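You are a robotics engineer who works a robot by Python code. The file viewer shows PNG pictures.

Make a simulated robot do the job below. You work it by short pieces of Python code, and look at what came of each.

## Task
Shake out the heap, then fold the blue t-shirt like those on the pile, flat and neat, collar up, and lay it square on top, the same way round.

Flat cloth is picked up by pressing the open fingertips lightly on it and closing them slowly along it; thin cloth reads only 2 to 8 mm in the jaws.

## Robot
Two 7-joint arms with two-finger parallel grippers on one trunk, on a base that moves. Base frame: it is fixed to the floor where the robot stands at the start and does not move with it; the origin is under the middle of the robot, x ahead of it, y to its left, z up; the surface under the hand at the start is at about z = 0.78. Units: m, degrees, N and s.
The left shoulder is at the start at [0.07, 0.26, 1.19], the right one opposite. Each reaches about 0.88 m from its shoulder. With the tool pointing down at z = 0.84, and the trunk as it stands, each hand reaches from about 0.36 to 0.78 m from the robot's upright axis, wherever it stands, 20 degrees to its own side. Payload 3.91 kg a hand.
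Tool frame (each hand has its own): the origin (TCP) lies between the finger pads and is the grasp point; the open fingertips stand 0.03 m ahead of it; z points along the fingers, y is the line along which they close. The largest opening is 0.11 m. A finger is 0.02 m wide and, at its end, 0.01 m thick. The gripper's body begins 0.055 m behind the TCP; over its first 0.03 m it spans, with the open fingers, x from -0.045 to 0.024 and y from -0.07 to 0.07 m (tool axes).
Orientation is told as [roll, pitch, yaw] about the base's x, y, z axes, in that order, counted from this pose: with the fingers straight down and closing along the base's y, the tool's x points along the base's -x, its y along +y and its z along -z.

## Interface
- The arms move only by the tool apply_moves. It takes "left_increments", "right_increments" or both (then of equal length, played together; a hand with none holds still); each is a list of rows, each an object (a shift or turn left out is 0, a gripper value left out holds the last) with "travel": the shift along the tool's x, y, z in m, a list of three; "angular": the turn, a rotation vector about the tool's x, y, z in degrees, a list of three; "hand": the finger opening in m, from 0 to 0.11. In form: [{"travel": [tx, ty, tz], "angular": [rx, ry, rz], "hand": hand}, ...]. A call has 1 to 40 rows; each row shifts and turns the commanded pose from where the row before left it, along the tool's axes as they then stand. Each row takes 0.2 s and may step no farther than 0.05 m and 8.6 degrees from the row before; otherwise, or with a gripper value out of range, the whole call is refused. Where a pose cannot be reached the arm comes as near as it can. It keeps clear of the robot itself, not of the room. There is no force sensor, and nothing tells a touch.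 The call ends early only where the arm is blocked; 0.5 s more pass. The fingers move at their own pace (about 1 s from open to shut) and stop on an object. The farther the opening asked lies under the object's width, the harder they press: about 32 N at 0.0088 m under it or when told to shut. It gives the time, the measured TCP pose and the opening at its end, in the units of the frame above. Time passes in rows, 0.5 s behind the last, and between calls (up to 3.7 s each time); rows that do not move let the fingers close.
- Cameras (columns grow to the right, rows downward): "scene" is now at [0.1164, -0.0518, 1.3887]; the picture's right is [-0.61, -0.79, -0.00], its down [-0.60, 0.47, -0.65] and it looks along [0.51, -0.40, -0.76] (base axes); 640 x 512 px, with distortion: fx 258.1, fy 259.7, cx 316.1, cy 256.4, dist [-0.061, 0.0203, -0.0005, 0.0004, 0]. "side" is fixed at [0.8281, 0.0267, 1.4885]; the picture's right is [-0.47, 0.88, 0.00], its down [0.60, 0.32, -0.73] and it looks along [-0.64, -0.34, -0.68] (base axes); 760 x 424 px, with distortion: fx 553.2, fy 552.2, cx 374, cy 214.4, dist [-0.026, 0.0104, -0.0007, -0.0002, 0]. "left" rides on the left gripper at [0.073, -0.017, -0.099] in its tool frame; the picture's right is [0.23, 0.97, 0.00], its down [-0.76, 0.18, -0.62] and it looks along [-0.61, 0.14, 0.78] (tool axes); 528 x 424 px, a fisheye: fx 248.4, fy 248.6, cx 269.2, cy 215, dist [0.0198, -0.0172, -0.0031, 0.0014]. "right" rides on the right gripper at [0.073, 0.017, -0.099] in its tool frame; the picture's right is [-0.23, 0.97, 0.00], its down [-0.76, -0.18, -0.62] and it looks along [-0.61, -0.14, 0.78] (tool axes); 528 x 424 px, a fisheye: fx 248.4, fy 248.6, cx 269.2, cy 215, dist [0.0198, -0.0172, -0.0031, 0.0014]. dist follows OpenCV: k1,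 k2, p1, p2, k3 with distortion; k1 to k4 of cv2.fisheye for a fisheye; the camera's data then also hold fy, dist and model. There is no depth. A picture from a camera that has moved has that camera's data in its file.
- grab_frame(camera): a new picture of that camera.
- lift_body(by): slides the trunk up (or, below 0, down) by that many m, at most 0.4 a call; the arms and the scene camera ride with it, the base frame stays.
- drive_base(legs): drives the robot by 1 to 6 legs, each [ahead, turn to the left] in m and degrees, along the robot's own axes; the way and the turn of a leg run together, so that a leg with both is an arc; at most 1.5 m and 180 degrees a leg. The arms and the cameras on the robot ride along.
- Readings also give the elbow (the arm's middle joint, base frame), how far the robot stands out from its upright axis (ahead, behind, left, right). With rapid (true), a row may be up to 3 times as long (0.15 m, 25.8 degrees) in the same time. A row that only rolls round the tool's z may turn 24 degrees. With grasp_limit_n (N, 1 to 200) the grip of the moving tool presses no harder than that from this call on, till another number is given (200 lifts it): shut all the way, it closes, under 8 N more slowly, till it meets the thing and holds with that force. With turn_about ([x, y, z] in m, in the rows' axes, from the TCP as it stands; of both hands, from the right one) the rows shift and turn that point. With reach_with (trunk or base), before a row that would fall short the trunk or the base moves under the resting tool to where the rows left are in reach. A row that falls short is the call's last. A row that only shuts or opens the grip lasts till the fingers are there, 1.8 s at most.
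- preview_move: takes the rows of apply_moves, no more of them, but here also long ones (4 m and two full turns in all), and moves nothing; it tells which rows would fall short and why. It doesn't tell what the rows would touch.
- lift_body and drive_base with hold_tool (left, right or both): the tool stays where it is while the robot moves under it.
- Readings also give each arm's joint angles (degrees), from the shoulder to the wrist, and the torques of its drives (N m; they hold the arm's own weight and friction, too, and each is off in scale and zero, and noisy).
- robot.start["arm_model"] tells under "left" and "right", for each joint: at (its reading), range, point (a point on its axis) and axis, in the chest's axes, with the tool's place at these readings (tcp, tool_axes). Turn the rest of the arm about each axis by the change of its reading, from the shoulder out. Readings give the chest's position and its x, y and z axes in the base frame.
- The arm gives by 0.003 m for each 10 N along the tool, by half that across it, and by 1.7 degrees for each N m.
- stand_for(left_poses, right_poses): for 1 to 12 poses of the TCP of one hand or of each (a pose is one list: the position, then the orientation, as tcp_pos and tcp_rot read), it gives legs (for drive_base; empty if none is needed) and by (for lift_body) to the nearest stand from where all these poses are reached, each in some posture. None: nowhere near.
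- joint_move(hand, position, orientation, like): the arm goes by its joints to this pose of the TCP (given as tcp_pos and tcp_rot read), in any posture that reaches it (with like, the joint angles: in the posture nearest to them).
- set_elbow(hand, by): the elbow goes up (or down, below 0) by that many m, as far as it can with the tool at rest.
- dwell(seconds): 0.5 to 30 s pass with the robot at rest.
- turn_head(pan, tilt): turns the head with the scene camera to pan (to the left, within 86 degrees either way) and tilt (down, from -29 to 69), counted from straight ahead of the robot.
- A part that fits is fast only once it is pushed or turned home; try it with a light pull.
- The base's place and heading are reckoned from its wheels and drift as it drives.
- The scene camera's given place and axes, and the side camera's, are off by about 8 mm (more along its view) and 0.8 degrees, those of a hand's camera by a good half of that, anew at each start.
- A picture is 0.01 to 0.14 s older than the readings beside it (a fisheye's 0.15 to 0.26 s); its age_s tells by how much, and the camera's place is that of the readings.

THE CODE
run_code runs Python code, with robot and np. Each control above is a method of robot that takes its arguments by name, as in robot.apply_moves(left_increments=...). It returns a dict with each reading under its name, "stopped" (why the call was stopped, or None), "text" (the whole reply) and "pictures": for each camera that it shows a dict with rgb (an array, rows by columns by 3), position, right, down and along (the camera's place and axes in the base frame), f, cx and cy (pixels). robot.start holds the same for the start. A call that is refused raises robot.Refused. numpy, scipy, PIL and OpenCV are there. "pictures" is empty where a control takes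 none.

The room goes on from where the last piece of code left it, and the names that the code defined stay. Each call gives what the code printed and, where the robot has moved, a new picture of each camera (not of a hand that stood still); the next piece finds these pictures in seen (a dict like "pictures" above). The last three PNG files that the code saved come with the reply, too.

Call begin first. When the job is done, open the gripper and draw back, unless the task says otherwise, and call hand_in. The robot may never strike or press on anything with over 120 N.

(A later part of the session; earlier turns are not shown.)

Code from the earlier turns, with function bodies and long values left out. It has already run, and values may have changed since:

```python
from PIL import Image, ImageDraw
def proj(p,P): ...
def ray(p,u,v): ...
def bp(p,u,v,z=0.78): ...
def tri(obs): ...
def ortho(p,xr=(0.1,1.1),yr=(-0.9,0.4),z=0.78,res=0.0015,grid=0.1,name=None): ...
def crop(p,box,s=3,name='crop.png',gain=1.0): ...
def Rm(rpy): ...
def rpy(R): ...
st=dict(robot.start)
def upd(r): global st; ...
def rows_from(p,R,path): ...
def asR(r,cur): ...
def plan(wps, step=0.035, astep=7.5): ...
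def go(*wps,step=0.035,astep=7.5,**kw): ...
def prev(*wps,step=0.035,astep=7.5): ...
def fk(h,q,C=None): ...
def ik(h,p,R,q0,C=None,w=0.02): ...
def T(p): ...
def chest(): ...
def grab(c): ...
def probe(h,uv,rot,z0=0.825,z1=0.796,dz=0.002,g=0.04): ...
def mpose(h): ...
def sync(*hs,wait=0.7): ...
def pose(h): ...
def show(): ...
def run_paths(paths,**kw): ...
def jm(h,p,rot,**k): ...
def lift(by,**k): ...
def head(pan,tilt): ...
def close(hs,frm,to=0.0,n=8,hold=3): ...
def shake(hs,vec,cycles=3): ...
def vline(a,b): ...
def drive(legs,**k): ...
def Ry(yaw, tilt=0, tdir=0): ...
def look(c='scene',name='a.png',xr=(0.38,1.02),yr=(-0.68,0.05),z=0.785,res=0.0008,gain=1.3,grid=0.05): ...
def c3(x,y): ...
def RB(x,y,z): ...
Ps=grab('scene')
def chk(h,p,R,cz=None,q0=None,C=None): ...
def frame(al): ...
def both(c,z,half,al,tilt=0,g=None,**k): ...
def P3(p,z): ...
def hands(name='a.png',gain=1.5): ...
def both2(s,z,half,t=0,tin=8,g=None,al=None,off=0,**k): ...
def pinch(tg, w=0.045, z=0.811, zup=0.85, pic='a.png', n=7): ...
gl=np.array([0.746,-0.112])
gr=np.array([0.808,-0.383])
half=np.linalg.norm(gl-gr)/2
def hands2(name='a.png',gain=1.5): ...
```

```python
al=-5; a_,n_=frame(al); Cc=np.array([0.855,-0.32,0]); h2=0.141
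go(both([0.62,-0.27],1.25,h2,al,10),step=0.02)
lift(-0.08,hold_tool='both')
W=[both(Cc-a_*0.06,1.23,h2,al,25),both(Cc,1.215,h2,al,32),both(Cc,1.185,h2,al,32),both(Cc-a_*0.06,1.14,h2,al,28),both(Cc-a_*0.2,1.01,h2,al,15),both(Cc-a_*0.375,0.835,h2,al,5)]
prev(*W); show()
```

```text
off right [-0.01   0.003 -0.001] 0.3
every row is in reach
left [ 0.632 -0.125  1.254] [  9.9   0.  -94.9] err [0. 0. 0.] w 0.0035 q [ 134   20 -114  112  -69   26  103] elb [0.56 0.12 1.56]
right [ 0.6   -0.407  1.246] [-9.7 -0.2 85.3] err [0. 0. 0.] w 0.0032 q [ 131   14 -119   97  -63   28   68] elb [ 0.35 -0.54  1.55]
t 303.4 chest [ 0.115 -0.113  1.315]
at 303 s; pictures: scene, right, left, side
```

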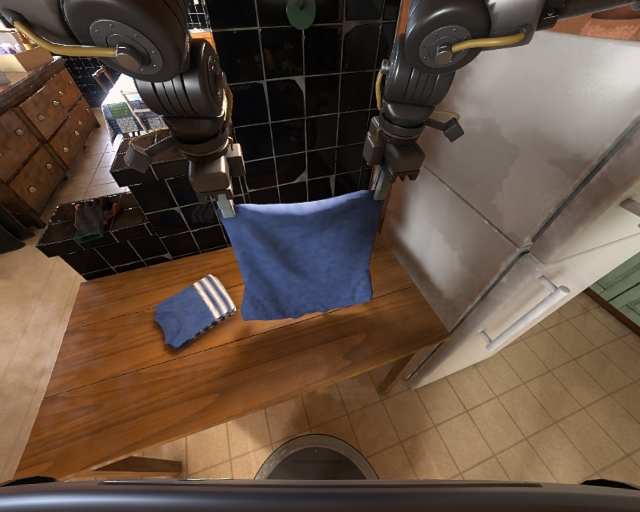

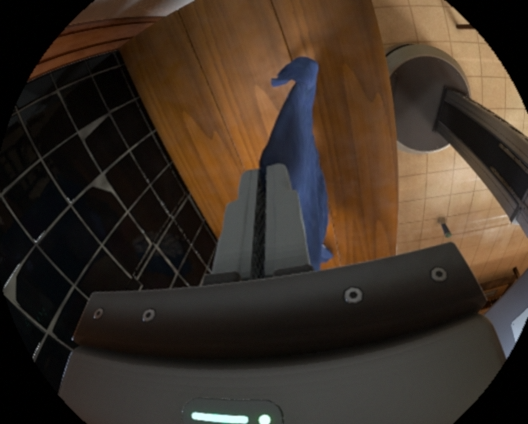

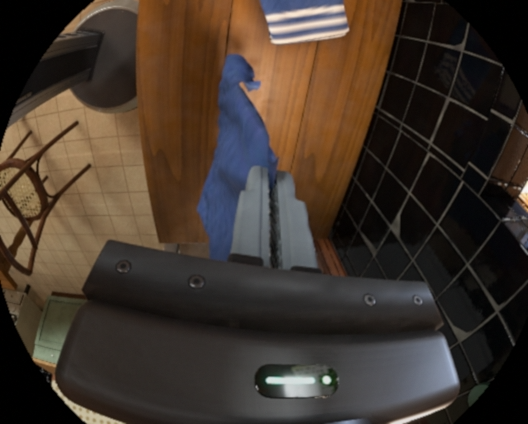

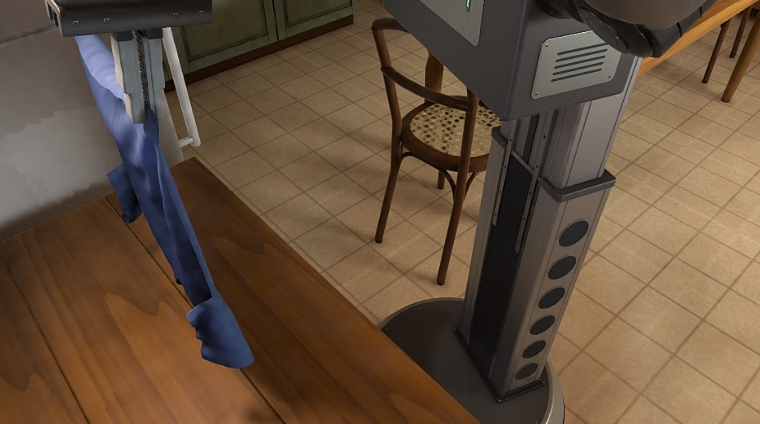

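```python
head(0,15); Pl=grab('scene'); crop(Pl,(200,60,400,260),4,'a.png',1.3); crop(Ps,(230,0,400,130),4,'b.png',1.3); head(0,50)
print(Pl['position'],Ps['position'])
```

```text
[ 0.26  -0.164  1.573] [ 0.252 -0.156  1.611]
at 306 s; pictures: scene, side, a.png, b.png
```

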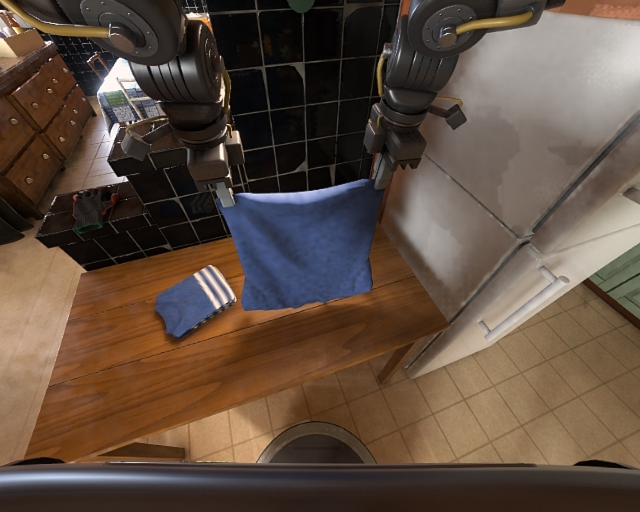

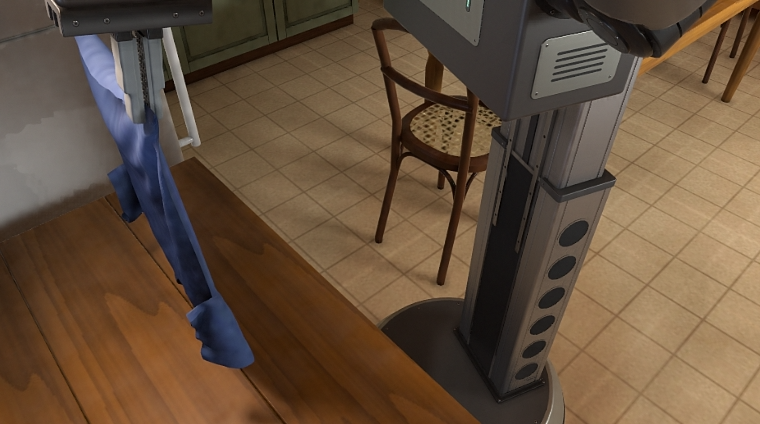

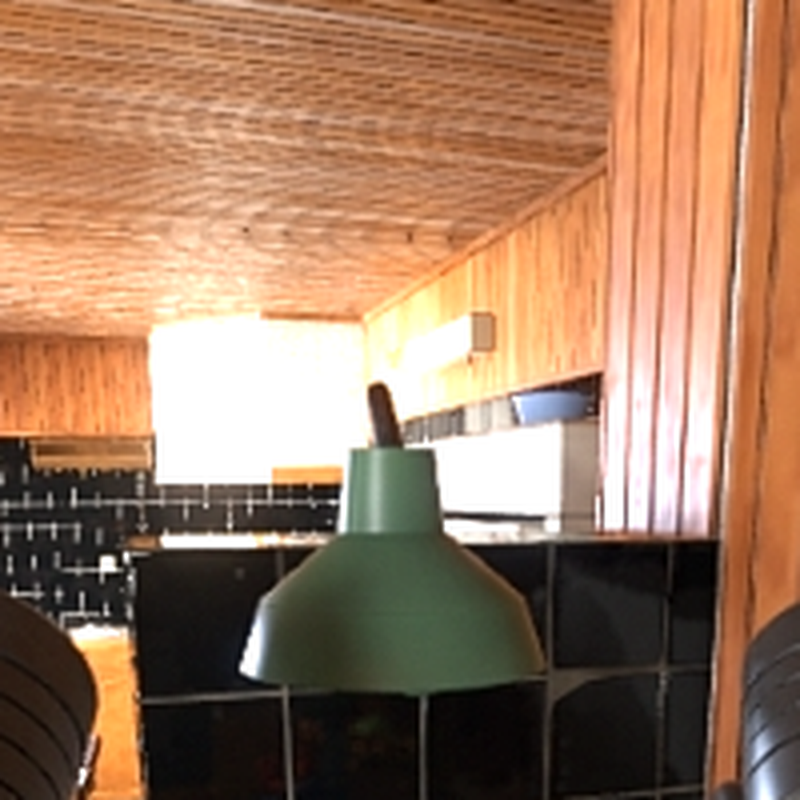

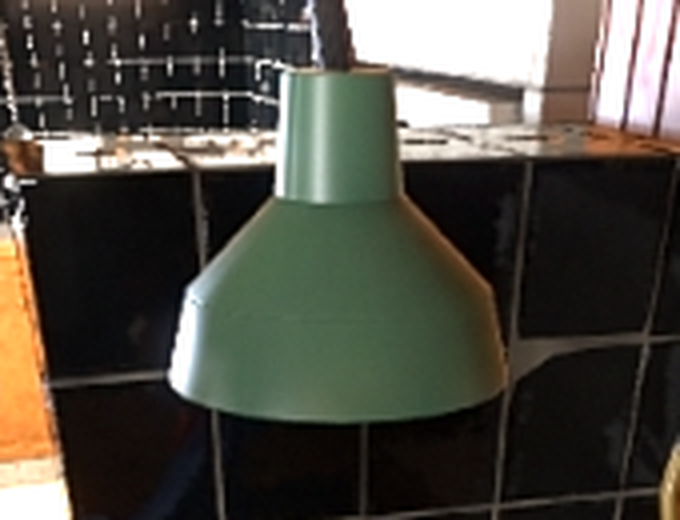

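```python
print(tri([(Pl,200+240/4,60+672/4),(Ps,230+168/4,378/4)]),tri([(Pl,200+545/4,60+668/4),(Ps,230+508/4,376/4)]))
print(tri([(Pl,200+393/4,60+450/4),(Ps,230+337/4,70/4)]))
for w in W[:3]:
    for h in('left','right'): chk(h,w[h][0],w[h][1])
```

```text
(array([ 0.746, -0.221,  1.501]), [array([ 0.8, -0.2]), array([-0.8,  0.3])]) (array([ 0.71 , -0.36 ,  1.501]), [array([ 0.8, -0.1]), array([-0.9,  0.1])])
(array([ 0.723, -0.29 ,  1.599]), [array([ 0.4, -0.1]), array([-0.5,  0.1])])
left [ 0.808 -0.174  1.23 ] q [ 123.   11. -123.   78.  -67.   12.   81.] e 0.0 0.0 mx 0.83 elb [0.59 0.05 1.5 ] wr [ 0.73 -0.17  1.4 ]
right [ 0.783 -0.455  1.23 ] q [ 114.    3. -117.   50.  -64.   20.   40.] e 0.0 0.0 mx 0.79 elb [ 0.43 -0.49  1.45] wr [ 0.7  -0.45  1.4 ]
left [ 0.867 -0.18   1.215] q [ 115.   10. -118.   67.  -67.    2.   71.] e 0.0 0.0 mx 0.81 elb [0.61 0.03 1.46] wr [ 0.77 -0.17  1.38]
right [ 0.843 -0.46   1.215] q [ 107.   -6. -123.   30.  -55.   24.   35.] e 0.0 0.0 mx 0.84 elb [ 0.46 -0.44  1.41] wr [ 0.74 -0.45  1.38]
left [ 0.867 -0.18   1.185] q [ 112.   11. -117.   68.  -66.   -2.   71.] e 0.0 0.0 mx 0.79 elb [0.62 0.04 1.44] wr [ 0.77 -0.17  1.35]
right [ 0.843 -0.46   1.185] q [ 104.   -4. -117.   30.  -57.   17.   31.] e 0.0 0.0 mx 0.79 elb [ 0.46 -0.45  1.39] wr [ 0.74 -0.45  1.35]
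at 306 s; pictures: none, as the robot has not moved
```

```python
go(both([0.64,-0.29],1.225,h2,al,20),W[0],W[1],step=0.02)
upd(robot.dwell(seconds=1.5))
go(*W[2:5],step=0.018)
lift(-0.06,hold_tool='both')
go(both(Cc-a_*0.30,0.90,h2,al,8),both(Cc-a_*0.385,0.825,h2,al,5),step=0.015); show()
```

```text
left [ 0.485 -0.148  0.824] [  5.1   0.2 -94.9] err [ 1.  -1.7 -1. ] w 0.0033 q [  86    2 -127  117  -61  -24  126] elb [ 0.62 -0.02  1.21]
right [ 0.459 -0.428  0.825] [-5.4 -0.2 84.8] err [ 0.  -0.9 -0.1] w 0.0032 q [  86   24 -124  114  -56  -22   72] elb [ 0.39 -0.62  1.22]
t 323.5 chest [ 0.116 -0.114  1.257]
at 324 s; pictures: scene, right, left, side
```

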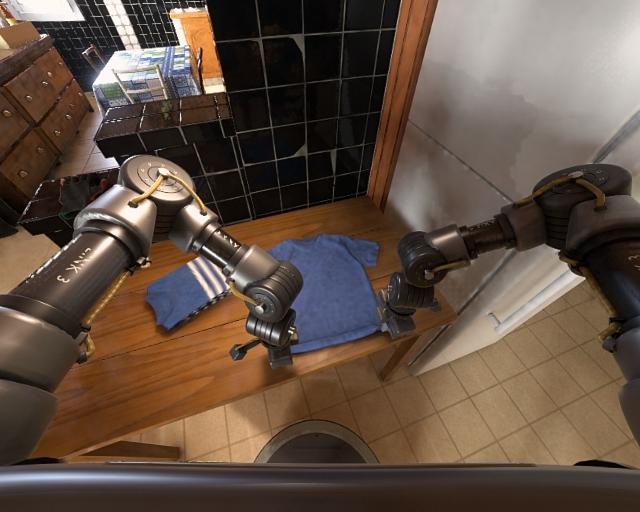

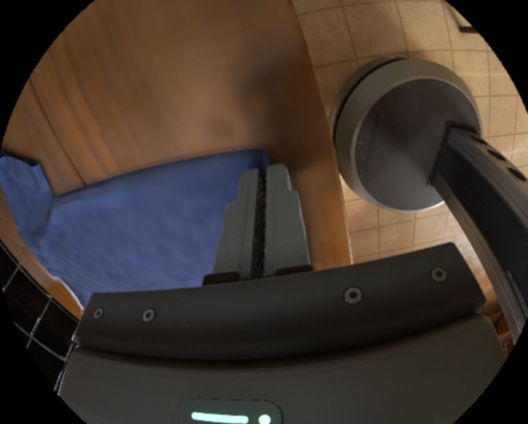

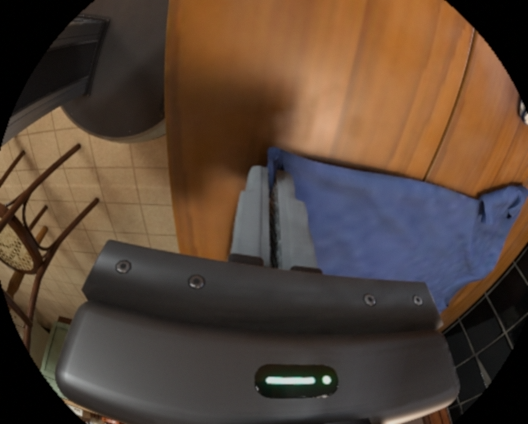

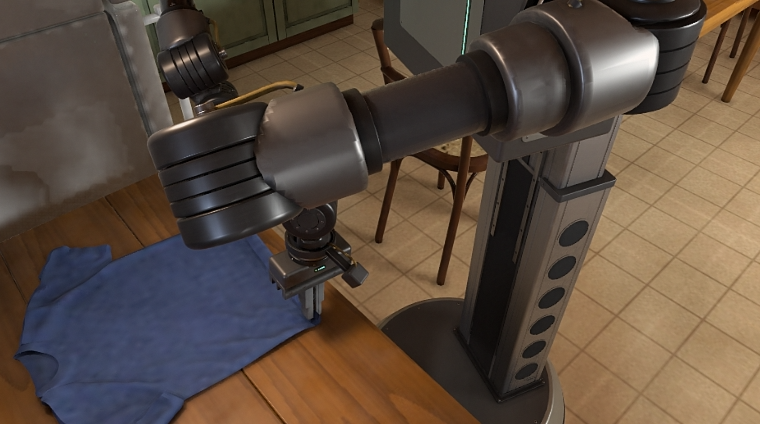

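```python
go(both(Cc-a_*0.39,0.816,h2,al,5),step=0.01)
go(dict(left=(None,None,0.04),right=(None,None,0.04),n=5))
go(both(Cc-a_*0.395,0.88,h2+0.005,al,0),step=0.02)
go(dict(left=([0.73,-0.17,0.95],[0,0,-95],0.11),right=([0.69,-0.46,0.95],[0,0,85],0.11)))
upd(robot.dwell(seconds=0.7)); show()
PL=look('left','a.png',xr=(0.6,0.92),yr=(-0.42,-0.05),res=0.0004,gain=1.4,grid=0.02)
PR=look('right','b.png',xr=(0.6,0.92),yr=(-0.6,-0.25),res=0.0004,gain=1.7,grid=0.02)
look('scene','c.png',xr=(0.38,0.92),yr=(-0.6,0.0),res=0.0007,gain=1.3);
```

```text
left [ 0.73  -0.169  0.948] [  0.    0.  -94.9] err [-0.2  1.  -2.1] w 0.1097 q [ 101   10 -125   77  -60   18   82] elb [0.63 0.03 1.31]
right [ 0.692 -0.459  0.95 ] [-0.1  0.  84.9] err [2.1 0.6 0. ] w 0.1099 q [  97    2 -126   52  -65   26   40] elb [ 0.46 -0.49  1.28]
t 331.1 chest [ 0.115 -0.114  1.258]
at 331 s; pictures: scene, right, left, side, a.png, b.png, c.png
```

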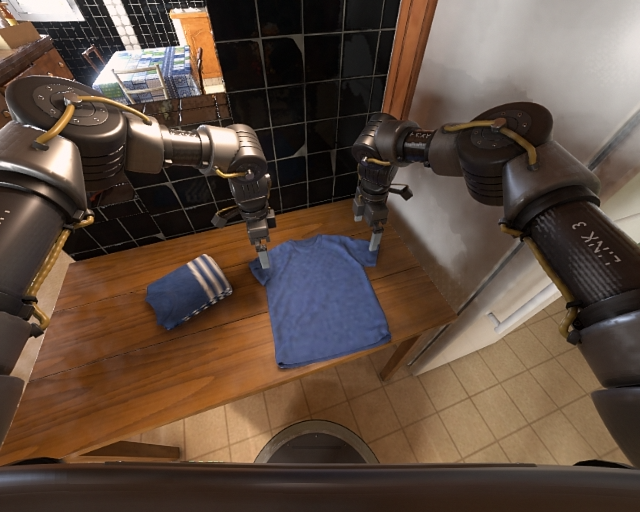

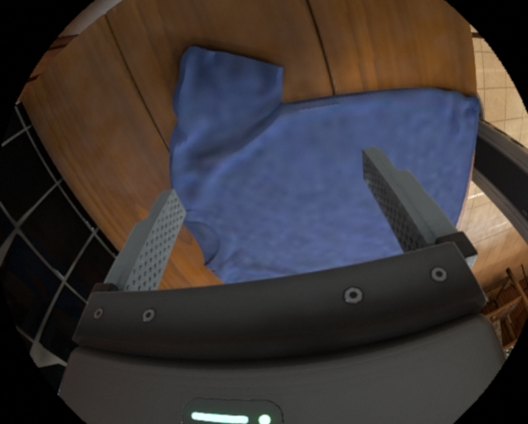

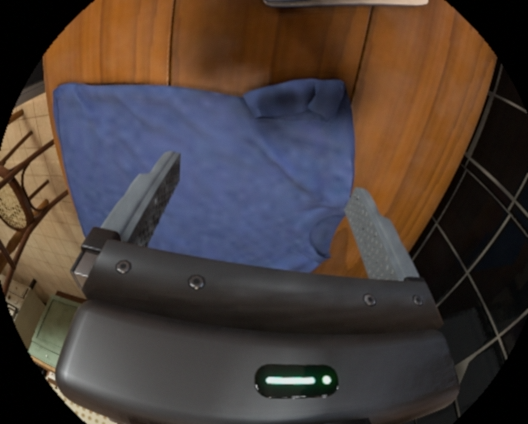

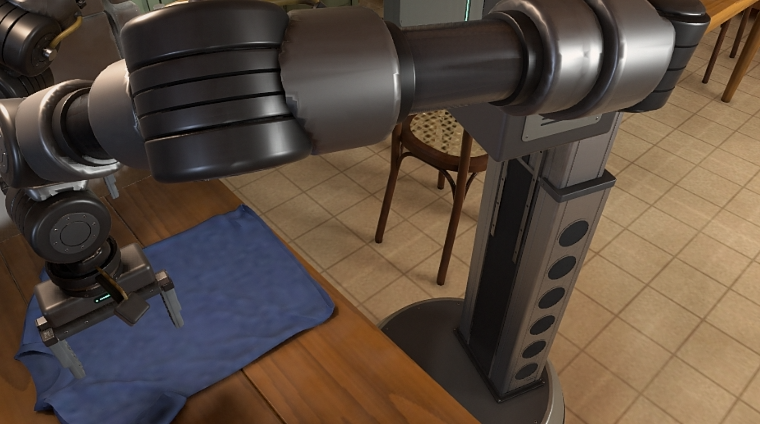

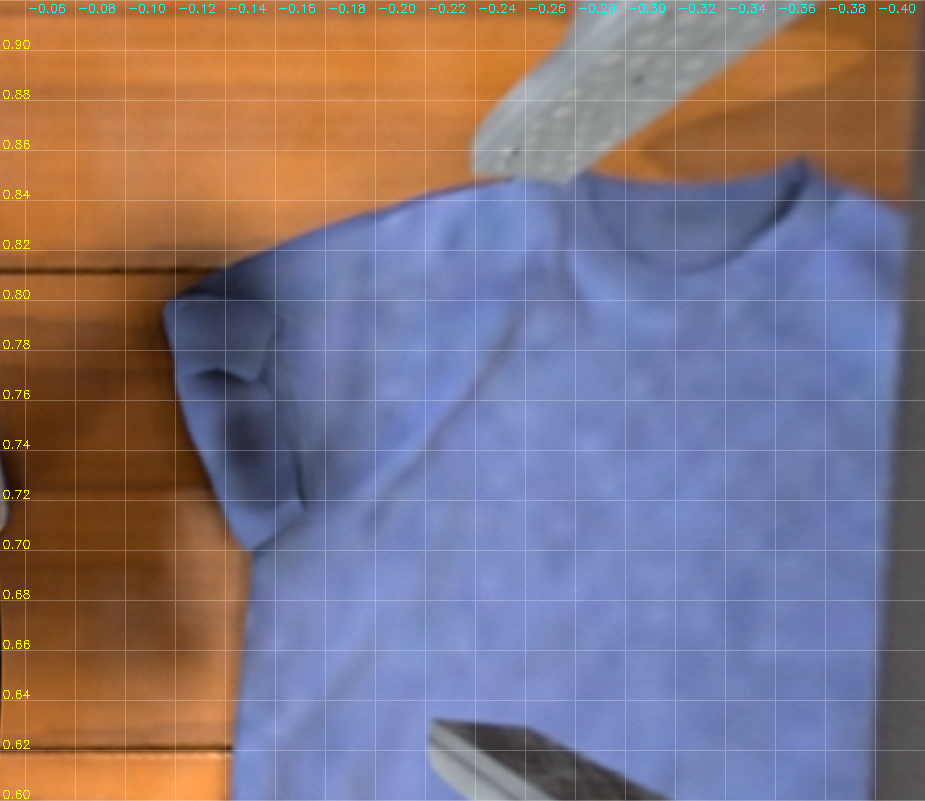

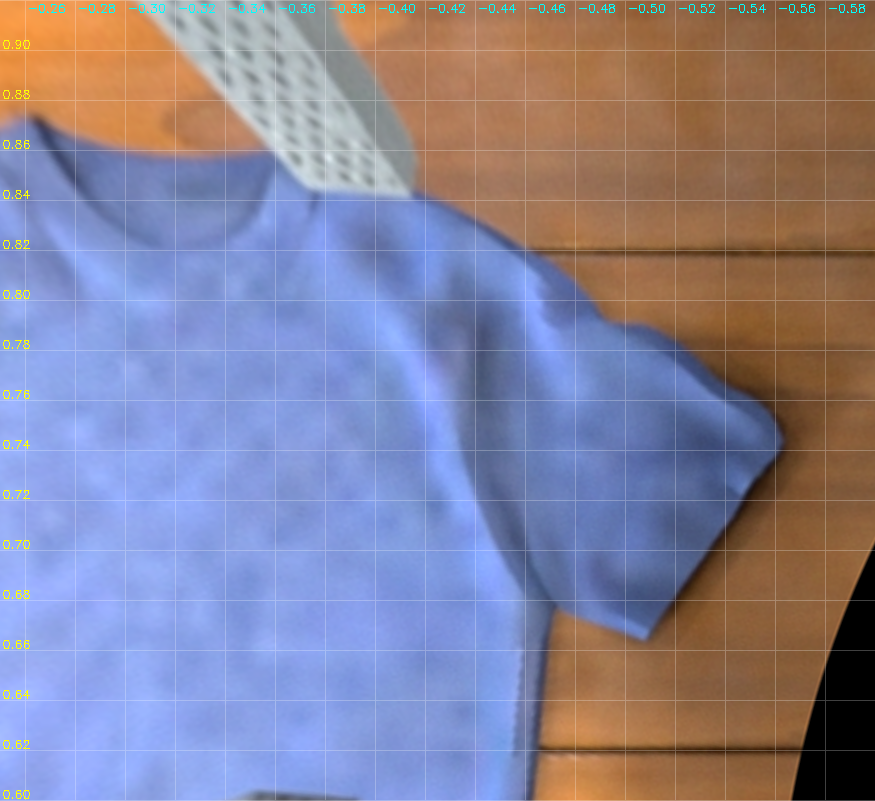

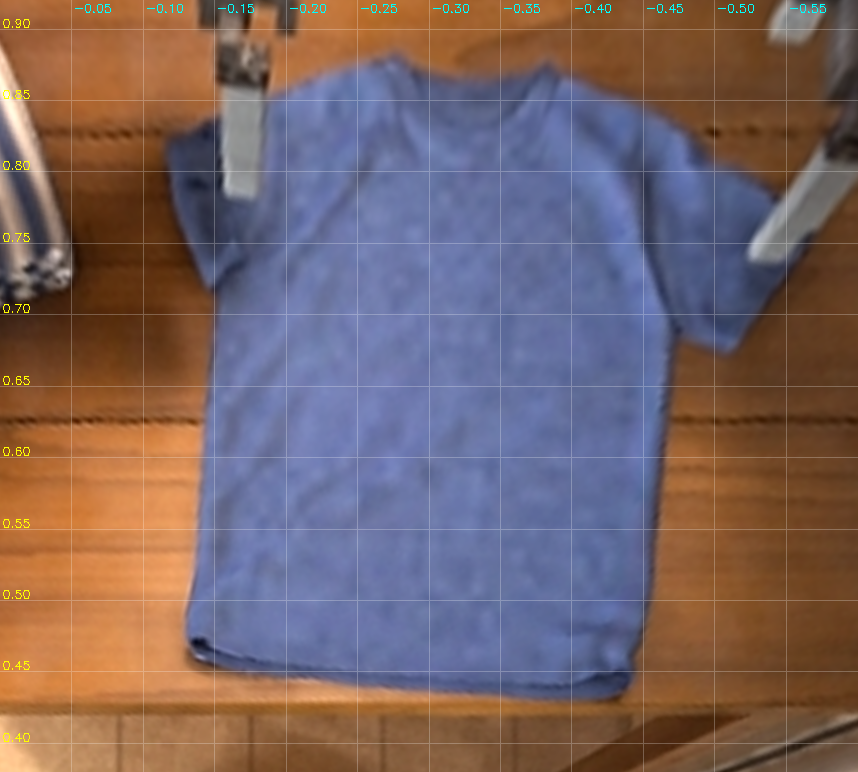

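```python
go(dict(left=([0.772,-0.205,0.86],[0,0,-72],0.03),right=([0.70,-0.38,0.86],[0,0,85],0.06)),dict(left=(None,),n=2))
go(dict(left=([0.772,-0.205,0.817],),right=([0.70,-0.38,0.8115],),step=0.012),dict(left=(None,),n=1)); show()
go(dict(left=([0.752,-0.14,0.817],),step=0.012))
hands('a.png')
go(dict(left=([0.736,-0.09,0.815],),step=0.012),dict(left=(None,),n=3)); show()
hands('b.png')
go(dict(left=([0.736,-0.09,0.87],),right=([0.70,-0.38,0.87],),step=0.02))
go(dict(left=([0.73,-0.15,0.95],[0,0,-95],0.11),right=([0.66,-0.42,0.95],[0,0,85],0.11)))
upd(robot.dwell(seconds=0.7))
PL=look('left','c.png',xr=(0.6,0.92),yr=(-0.37,0.0),res=0.0004,gain=1.4,grid=0.02)
```

```text
left [ 0.771 -0.205  0.817] [ -0.3  -0.1 -72.1] err [-1.3  0.   0.2] w 0.0298 q [  81   -5 -131   35  -57   26   88] elb [ 0.59 -0.06  1.17]
right [ 0.699 -0.38   0.813] [-0.1 -0.1 84.9] err [-0.6 -0.   1.6] w 0.0602 q [  79  -14 -137   28  -55   32   43] elb [ 0.47 -0.39  1.16]
t 334.6 chest [ 0.114 -0.113  1.255]
left [ 0.735 -0.09   0.816] [ -0.3  -0.1 -72.1] err [-0.7 -0.3  1. ] w 0.0298 q [  85   20 -121   73  -57    5   93] elb [0.64 0.09 1.21]
right [ 0.699 -0.38   0.813] [-0.1 -0.1 84.9] err [-0.6 -0.   1.6] w 0.0602 q [  79  -14 -137   28  -55   32   43] elb [ 0.47 -0.39  1.16]
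t 338.3 chest [ 0.114 -0.113  1.255]
at 342 s; pictures: scene, right, left, side, a.png, b.png, c.png
```

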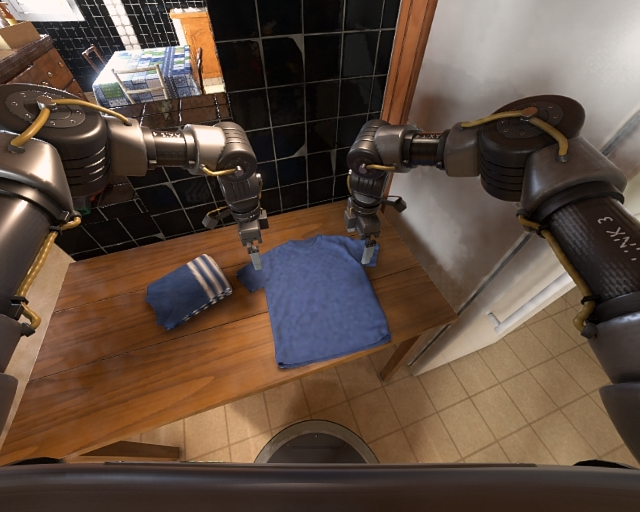

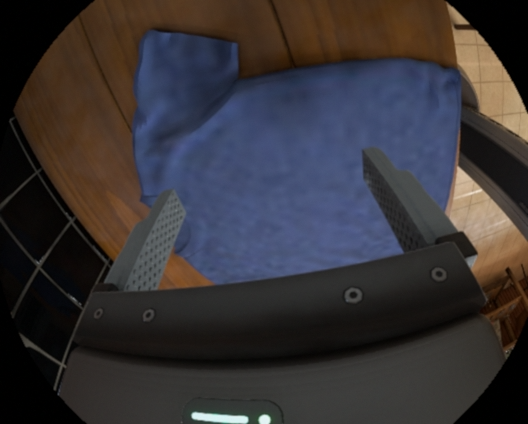

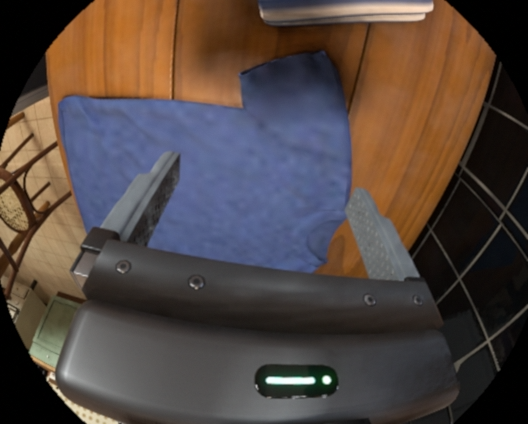

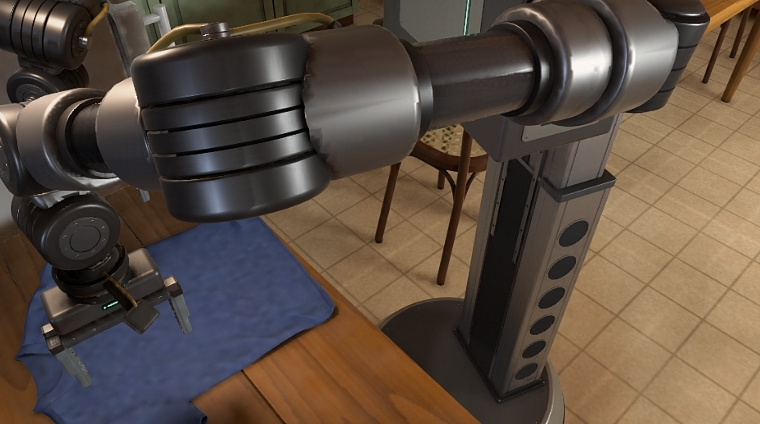

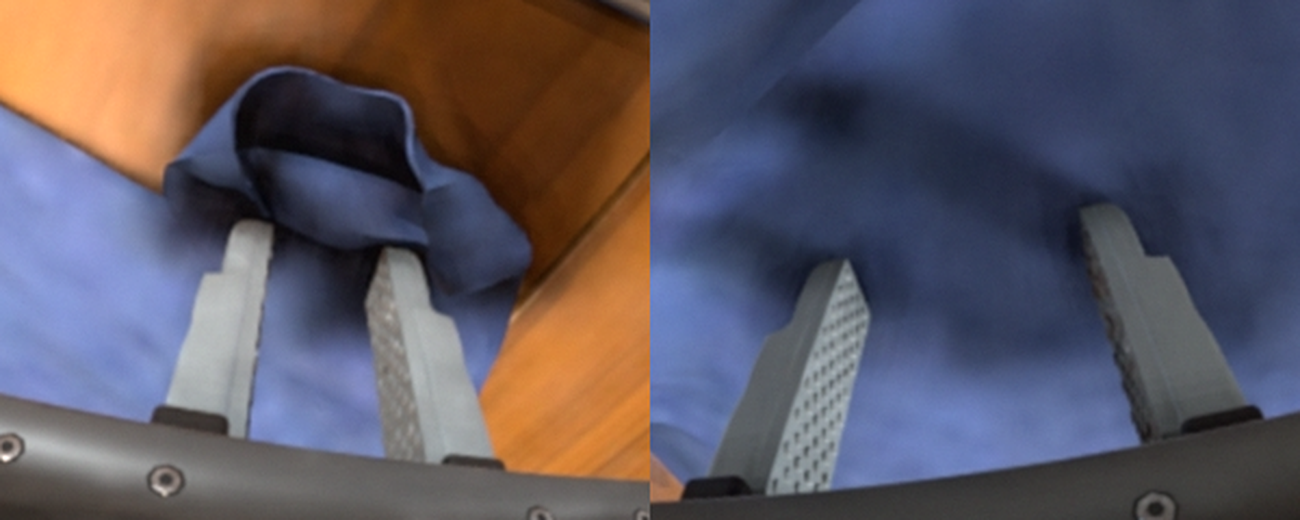

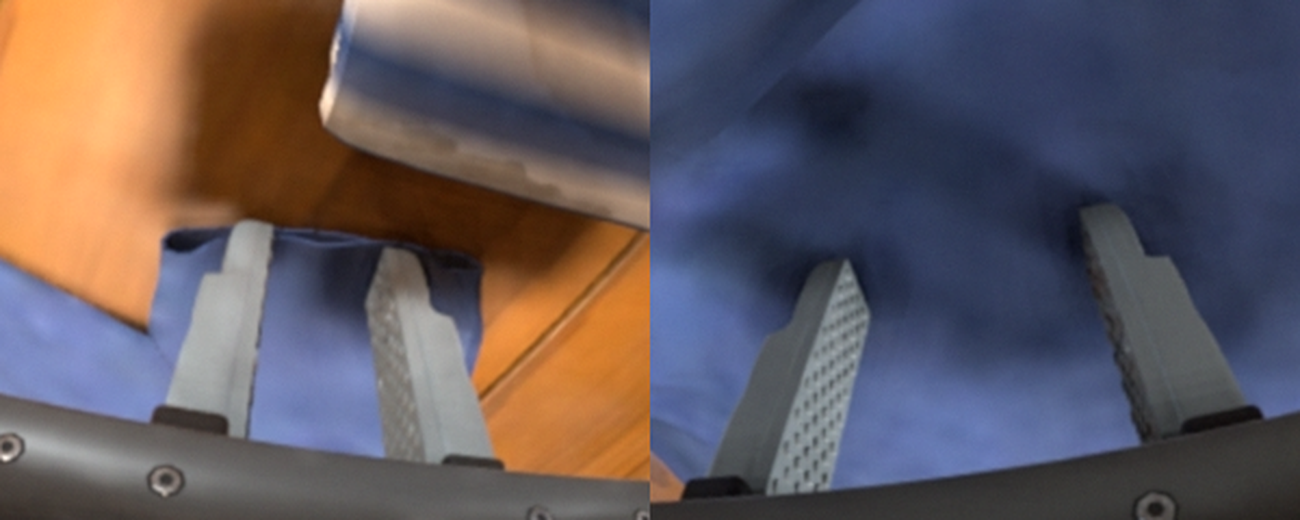

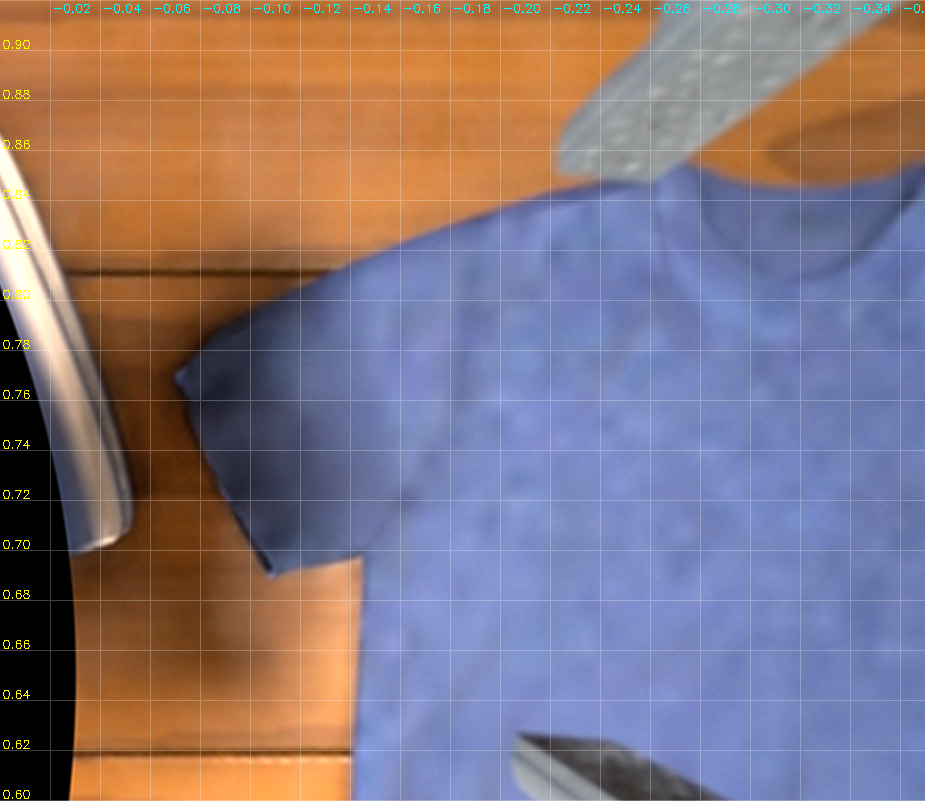

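```python
go(dict(left=([0.72,-0.24,0.86],[0,0,-90],0.06),right=([0.755,-0.43,0.87],Ry(65,10,-10),0.035)),dict(left=(None,),n=2))
go(dict(left=([0.72,-0.24,0.8115],),right=([0.755,-0.43,0.8185],),step=0.012),dict(left=(None,),n=1))
go(dict(right=([0.712,-0.525,0.8175],),step=0.012),dict(left=(None,),n=2)); show()
go(dict(left=([0.72,-0.24,0.88],),right=([0.712,-0.525,0.88],),step=0.02))
go(dict(left=([0.50,-0.16,0.90],[0,0,-95],0.11),right=([0.48,-0.42,0.90],[0,0,85],0.11)))
upd(robot.dwell(seconds=0.7)); show()
PL=look('left','a.png',xr=(0.40,0.58),yr=(-0.3,-0.08),res=0.0003,gain=1.4,grid=0.02)
PR=look('right','b.png',xr=(0.40,0.58),yr=(-0.5,-0.28),res=0.0003,gain=1.7,grid=0.02)
```

```text
['right hand out of reach, approached as far as the arm can: row 5 (row 5: joint 3 at its end (1 is at the shoulder); short by 0.008 m and 0.0 degrees)']
left [ 0.719 -0.24   0.812] [  0.2  -0.1 -89.9] err [0. 0. 0.] w 0.0598 q [  82   -4 -124   47  -59   15   78] elb [ 0.6  -0.06  1.18]
right [ 0.752 -0.431  0.825] [-9.8 -2.6 65.4] err [0. 0. 0.] w 0.0349 q [  76  -15 -147   13  -45   38   62] elb [ 0.46 -0.38  1.14]
t 346.4 chest [ 0.114 -0.114  1.255]
Traceback (most recent call last):
  File "code52", line 3, in <module>
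    go(dict(left=([0.72,-0.24,0.8115],),right=([0.755,-0.43,0.8185],),step=0.012),dict(left=(None,),n=1))
    ~~^^^^^^^^^^^^^^^^^^^^^^^^^^^^^^^^^^^^^^^^^^^^^^^^^^^^^^^^^^^^^^^^^^^^^^^^^^^^^^^^^^^^^^^^^^^^^^^^^^^
  File "code3", line 53, in go
    def go(*wps,step=0.035,astep=7.5,**kw): return run_paths(plan(wps,step,astep),**kw)
                                                   ~~~~~~~~~^^^^^^^^^^^^^^^^^^^^^^^^^^^
  File "code14", line 19, in run_paths
    print(bad); sync(); show(); raise RuntimeError('move fell short')
                                ^^^^^^^^^^^^^^^^^^^^^^^^^^^^^^^^^^^^^
RuntimeError: move fell short
at 346 s; pictures: scene, right, left, side
```

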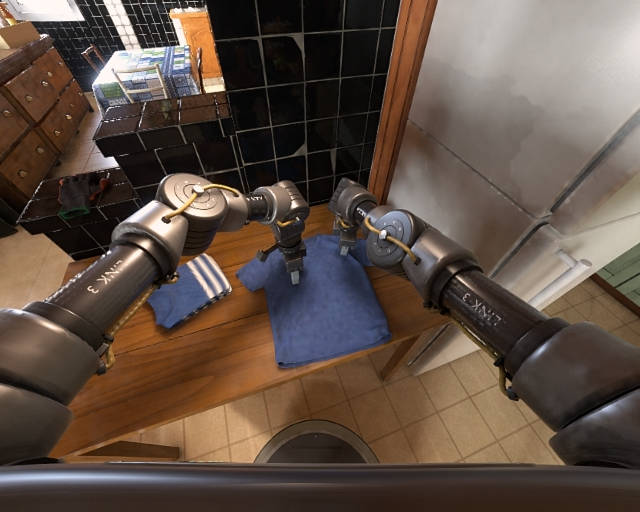

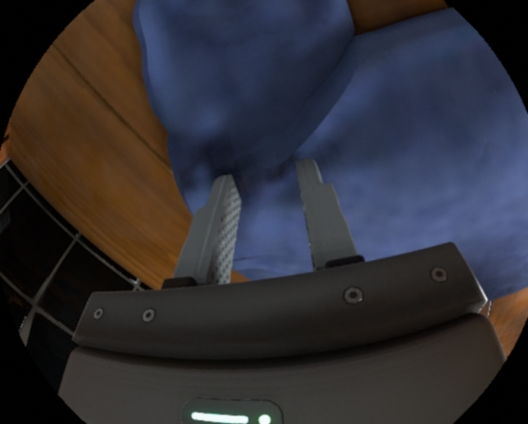

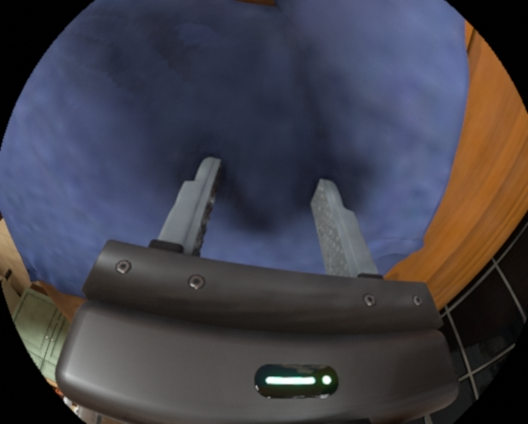

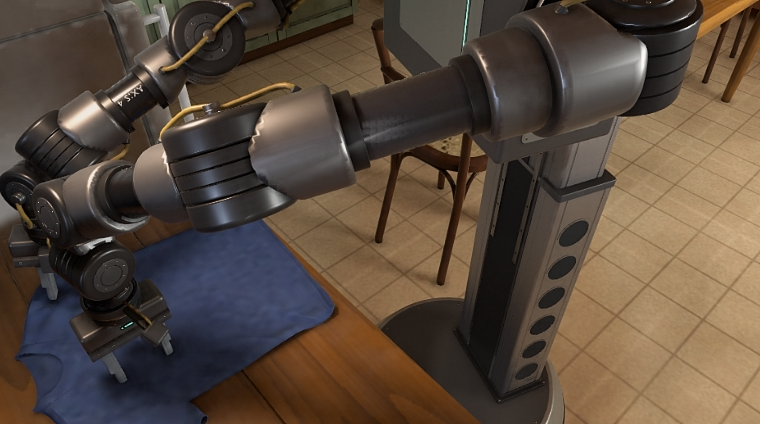

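```python
go(dict(right=([0.738,-0.455,0.820],Ry(65,10,-10)),step=0.01),dict(right=([0.708,-0.525,0.819],),step=0.012),dict(right=(None,),n=2)); show()
go(dict(left=([0.72,-0.24,0.88],),right=([0.708,-0.525,0.88],),step=0.02))
go(dict(left=([0.50,-0.16,0.90],[0,0,-95],0.11),right=([0.48,-0.42,0.90],[0,0,85],0.11)))
upd(robot.dwell(seconds=0.7)); show()
PL=look('left','a.png',xr=(0.40,0.58),yr=(-0.3,-0.08),res=0.0003,gain=1.4,grid=0.02)
PR=look('right','b.png',xr=(0.40,0.58),yr=(-0.5,-0.28),res=0.0003,gain=1.7,grid=0.02)
```

```text
left [ 0.719 -0.24   0.812] [  0.2   0.  -89.9] err [-0.   0.1  0. ] w 0.0598 q [  82   -5 -126   48  -57   16   79] elb [ 0.6  -0.06  1.19]
right [ 0.71  -0.526  0.819] [-9.7 -2.7 64.9] err [ 1.8 -0.8  0. ] w 0.0349 q [  79    5 -118   36  -54   12   46] elb [ 0.44 -0.51  1.17]
t 349.5 chest [ 0.114 -0.113  1.254]
left [ 0.501 -0.159  0.901] [ -0.3   0.  -95. ] err [1.  0.8 0.7] w 0.1093 q [  91    9 -114  120  -68  -10  122] elb [0.63 0.01 1.26]
right [ 0.482 -0.417  0.899] [-0.3  0.  84.5] err [ 1.6  3.3 -0.9] w 0.1096 q [  89   24 -110  113  -72   -9   74] elb [ 0.39 -0.62  1.24]
t 354.0 chest [ 0.116 -0.114  1.261]
at 354 s; pictures: scene, right, left, side, a.png, b.png
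```

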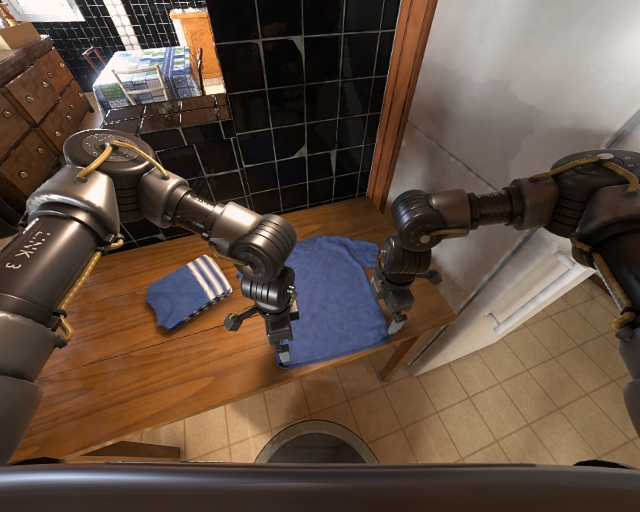

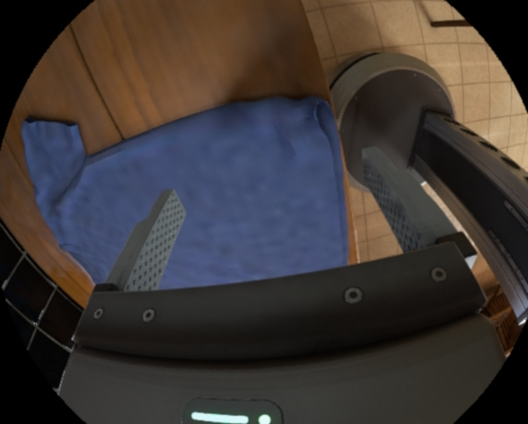

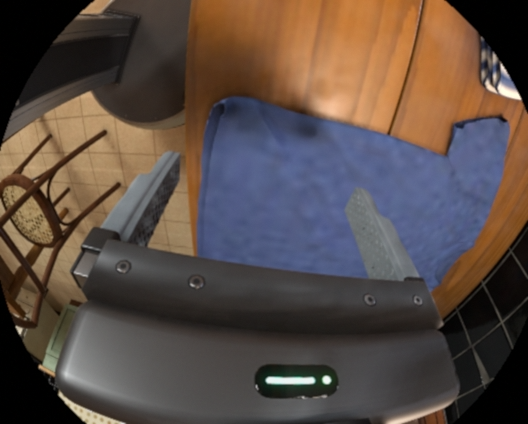

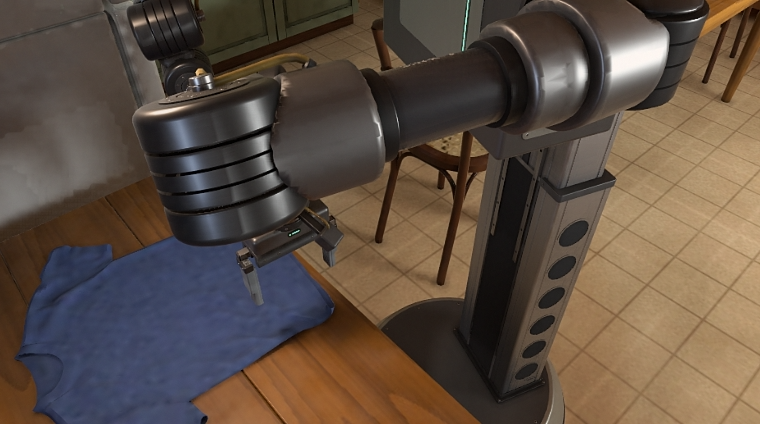

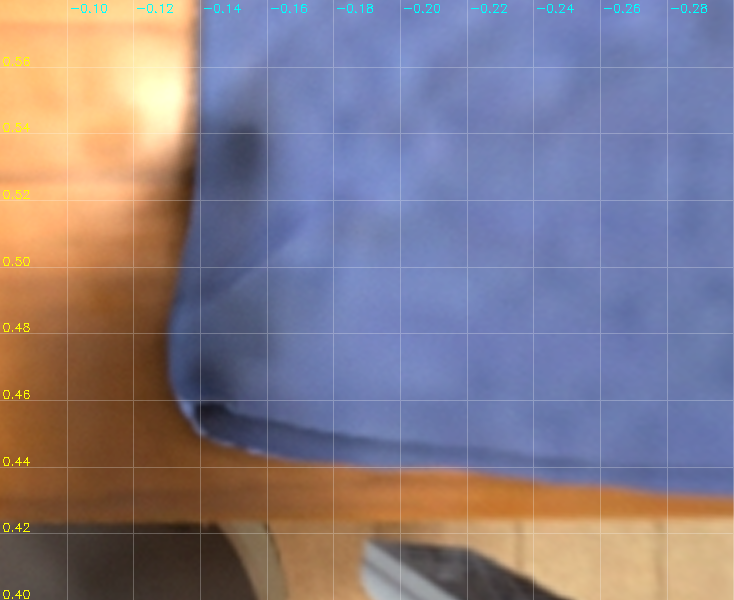

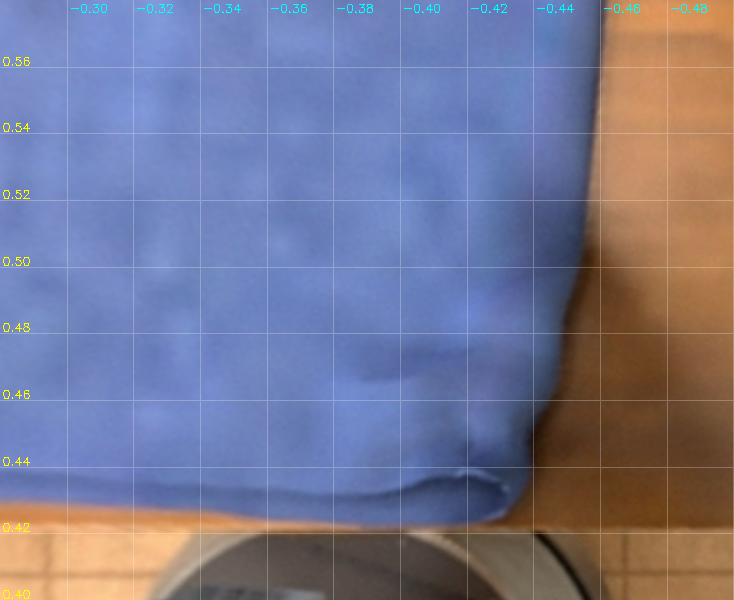

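```python
gl=np.array([0.458,-0.153]); gr=np.array([0.437,-0.423])
pinch({'left':(gl,[0,0,-93]),'right':(gr,[0,0,86])},w=0.042,z=0.8115)
h2=np.linalg.norm(gl-gr)/2; print(h2)
go(dict(left=(P3(gl+[0.015,0],0.87),),right=(P3(gr+[0.015,0],0.87),),step=0.015)); show()
```

```text
left [ 0.459 -0.151  0.812] [ -0.2   0.2 -93. ] err [0.5 1.7 0.6] w 0.0422 q [  79    5 -120  115  -66  -22  124] elb [ 0.62 -0.01  1.17]
right [ 0.44  -0.419  0.812] [-0.  -0.2 85.4] err [2.5 3.7 1. ] w 0.0417 q [  80   25 -117  111  -64  -20   69] elb [ 0.38 -0.62  1.18]
t 356.7 chest [ 0.115 -0.115  1.26 ]
widths [0.0036, 0.0031]
0.13540771765302007
left [ 0.473 -0.152  0.87 ] [  0.1   0.  -93. ] err [-0.3  1.3  0.4] w 0.0036 q [  86    6 -116  121  -68  -16  128] elb [ 0.63 -0.    1.22]
right [ 0.454 -0.42   0.871] [-0.1 -0.3 85.5] err [1.6 3.  1.1] w 0.0031 q [  87   25 -114  116  -68  -14   74] elb [ 0.38 -0.62  1.23]
t 362.6 chest [ 0.114 -0.114  1.261]
at 363 s; pictures: scene, right, left, side, a.png
```

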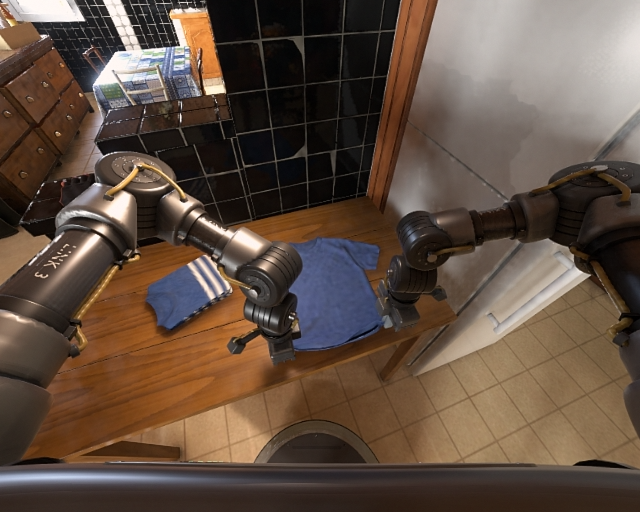

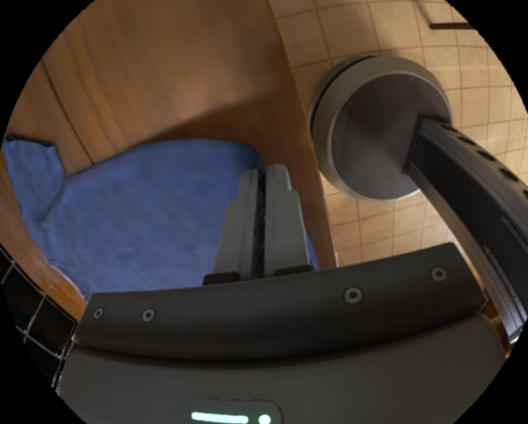

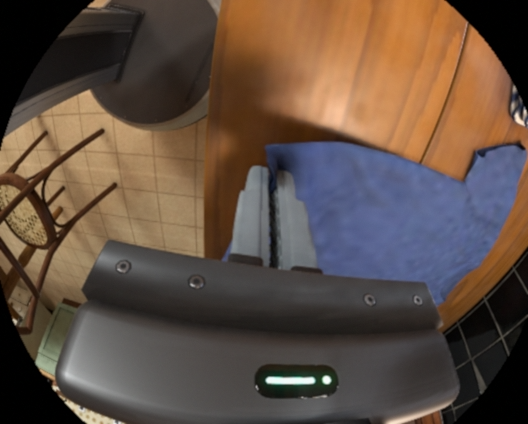

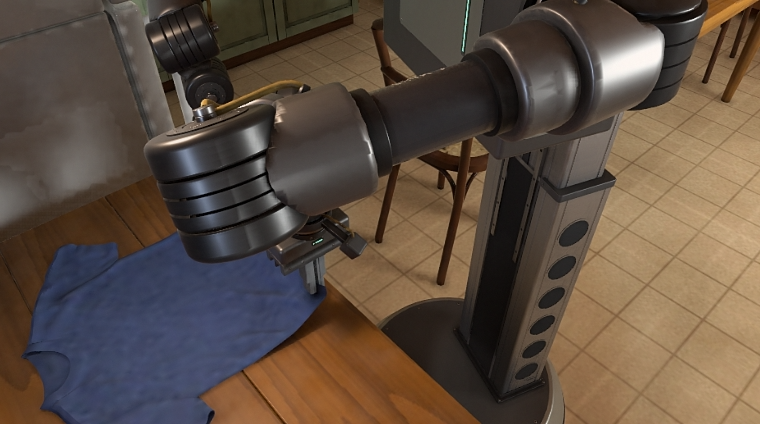

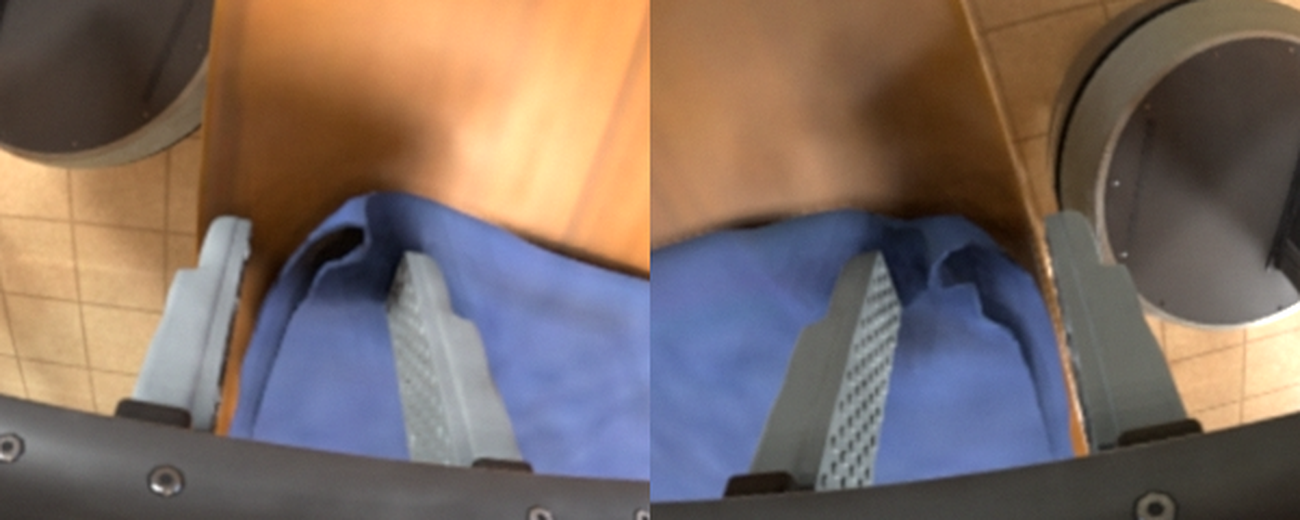

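```python
go(both([0.56,-0.305],1.02,h2+0.002,-5),both([0.60,-0.31],1.13,h2+0.003,-5),step=0.02)
lift(0.08)
go(both([0.57,-0.32],1.245,h2+0.003,-3),step=0.015)
drive([[-0.08,0]])
upd(robot.dwell(seconds=1)); show(); hands2();
```

```text
left [ 0.503 -0.158  1.244] [  0.    0.  -93.3] err [1.  0.3 0. ] w 0.0036 q [ 128   12 -109  109  -68   32  113] elb [0.49 0.09 1.56]
right [ 0.487 -0.432  1.246] [ 0.2 -0.1 86.9] err [ 0.4  1.1 -0.1] w 0.0031 q [ 128   19 -120   97  -70   34   58] elb [ 0.27 -0.55  1.55]
t 375.4 chest [ 0.041 -0.088  1.334]
at 376 s; pictures: scene, right, left, side, a.png
```

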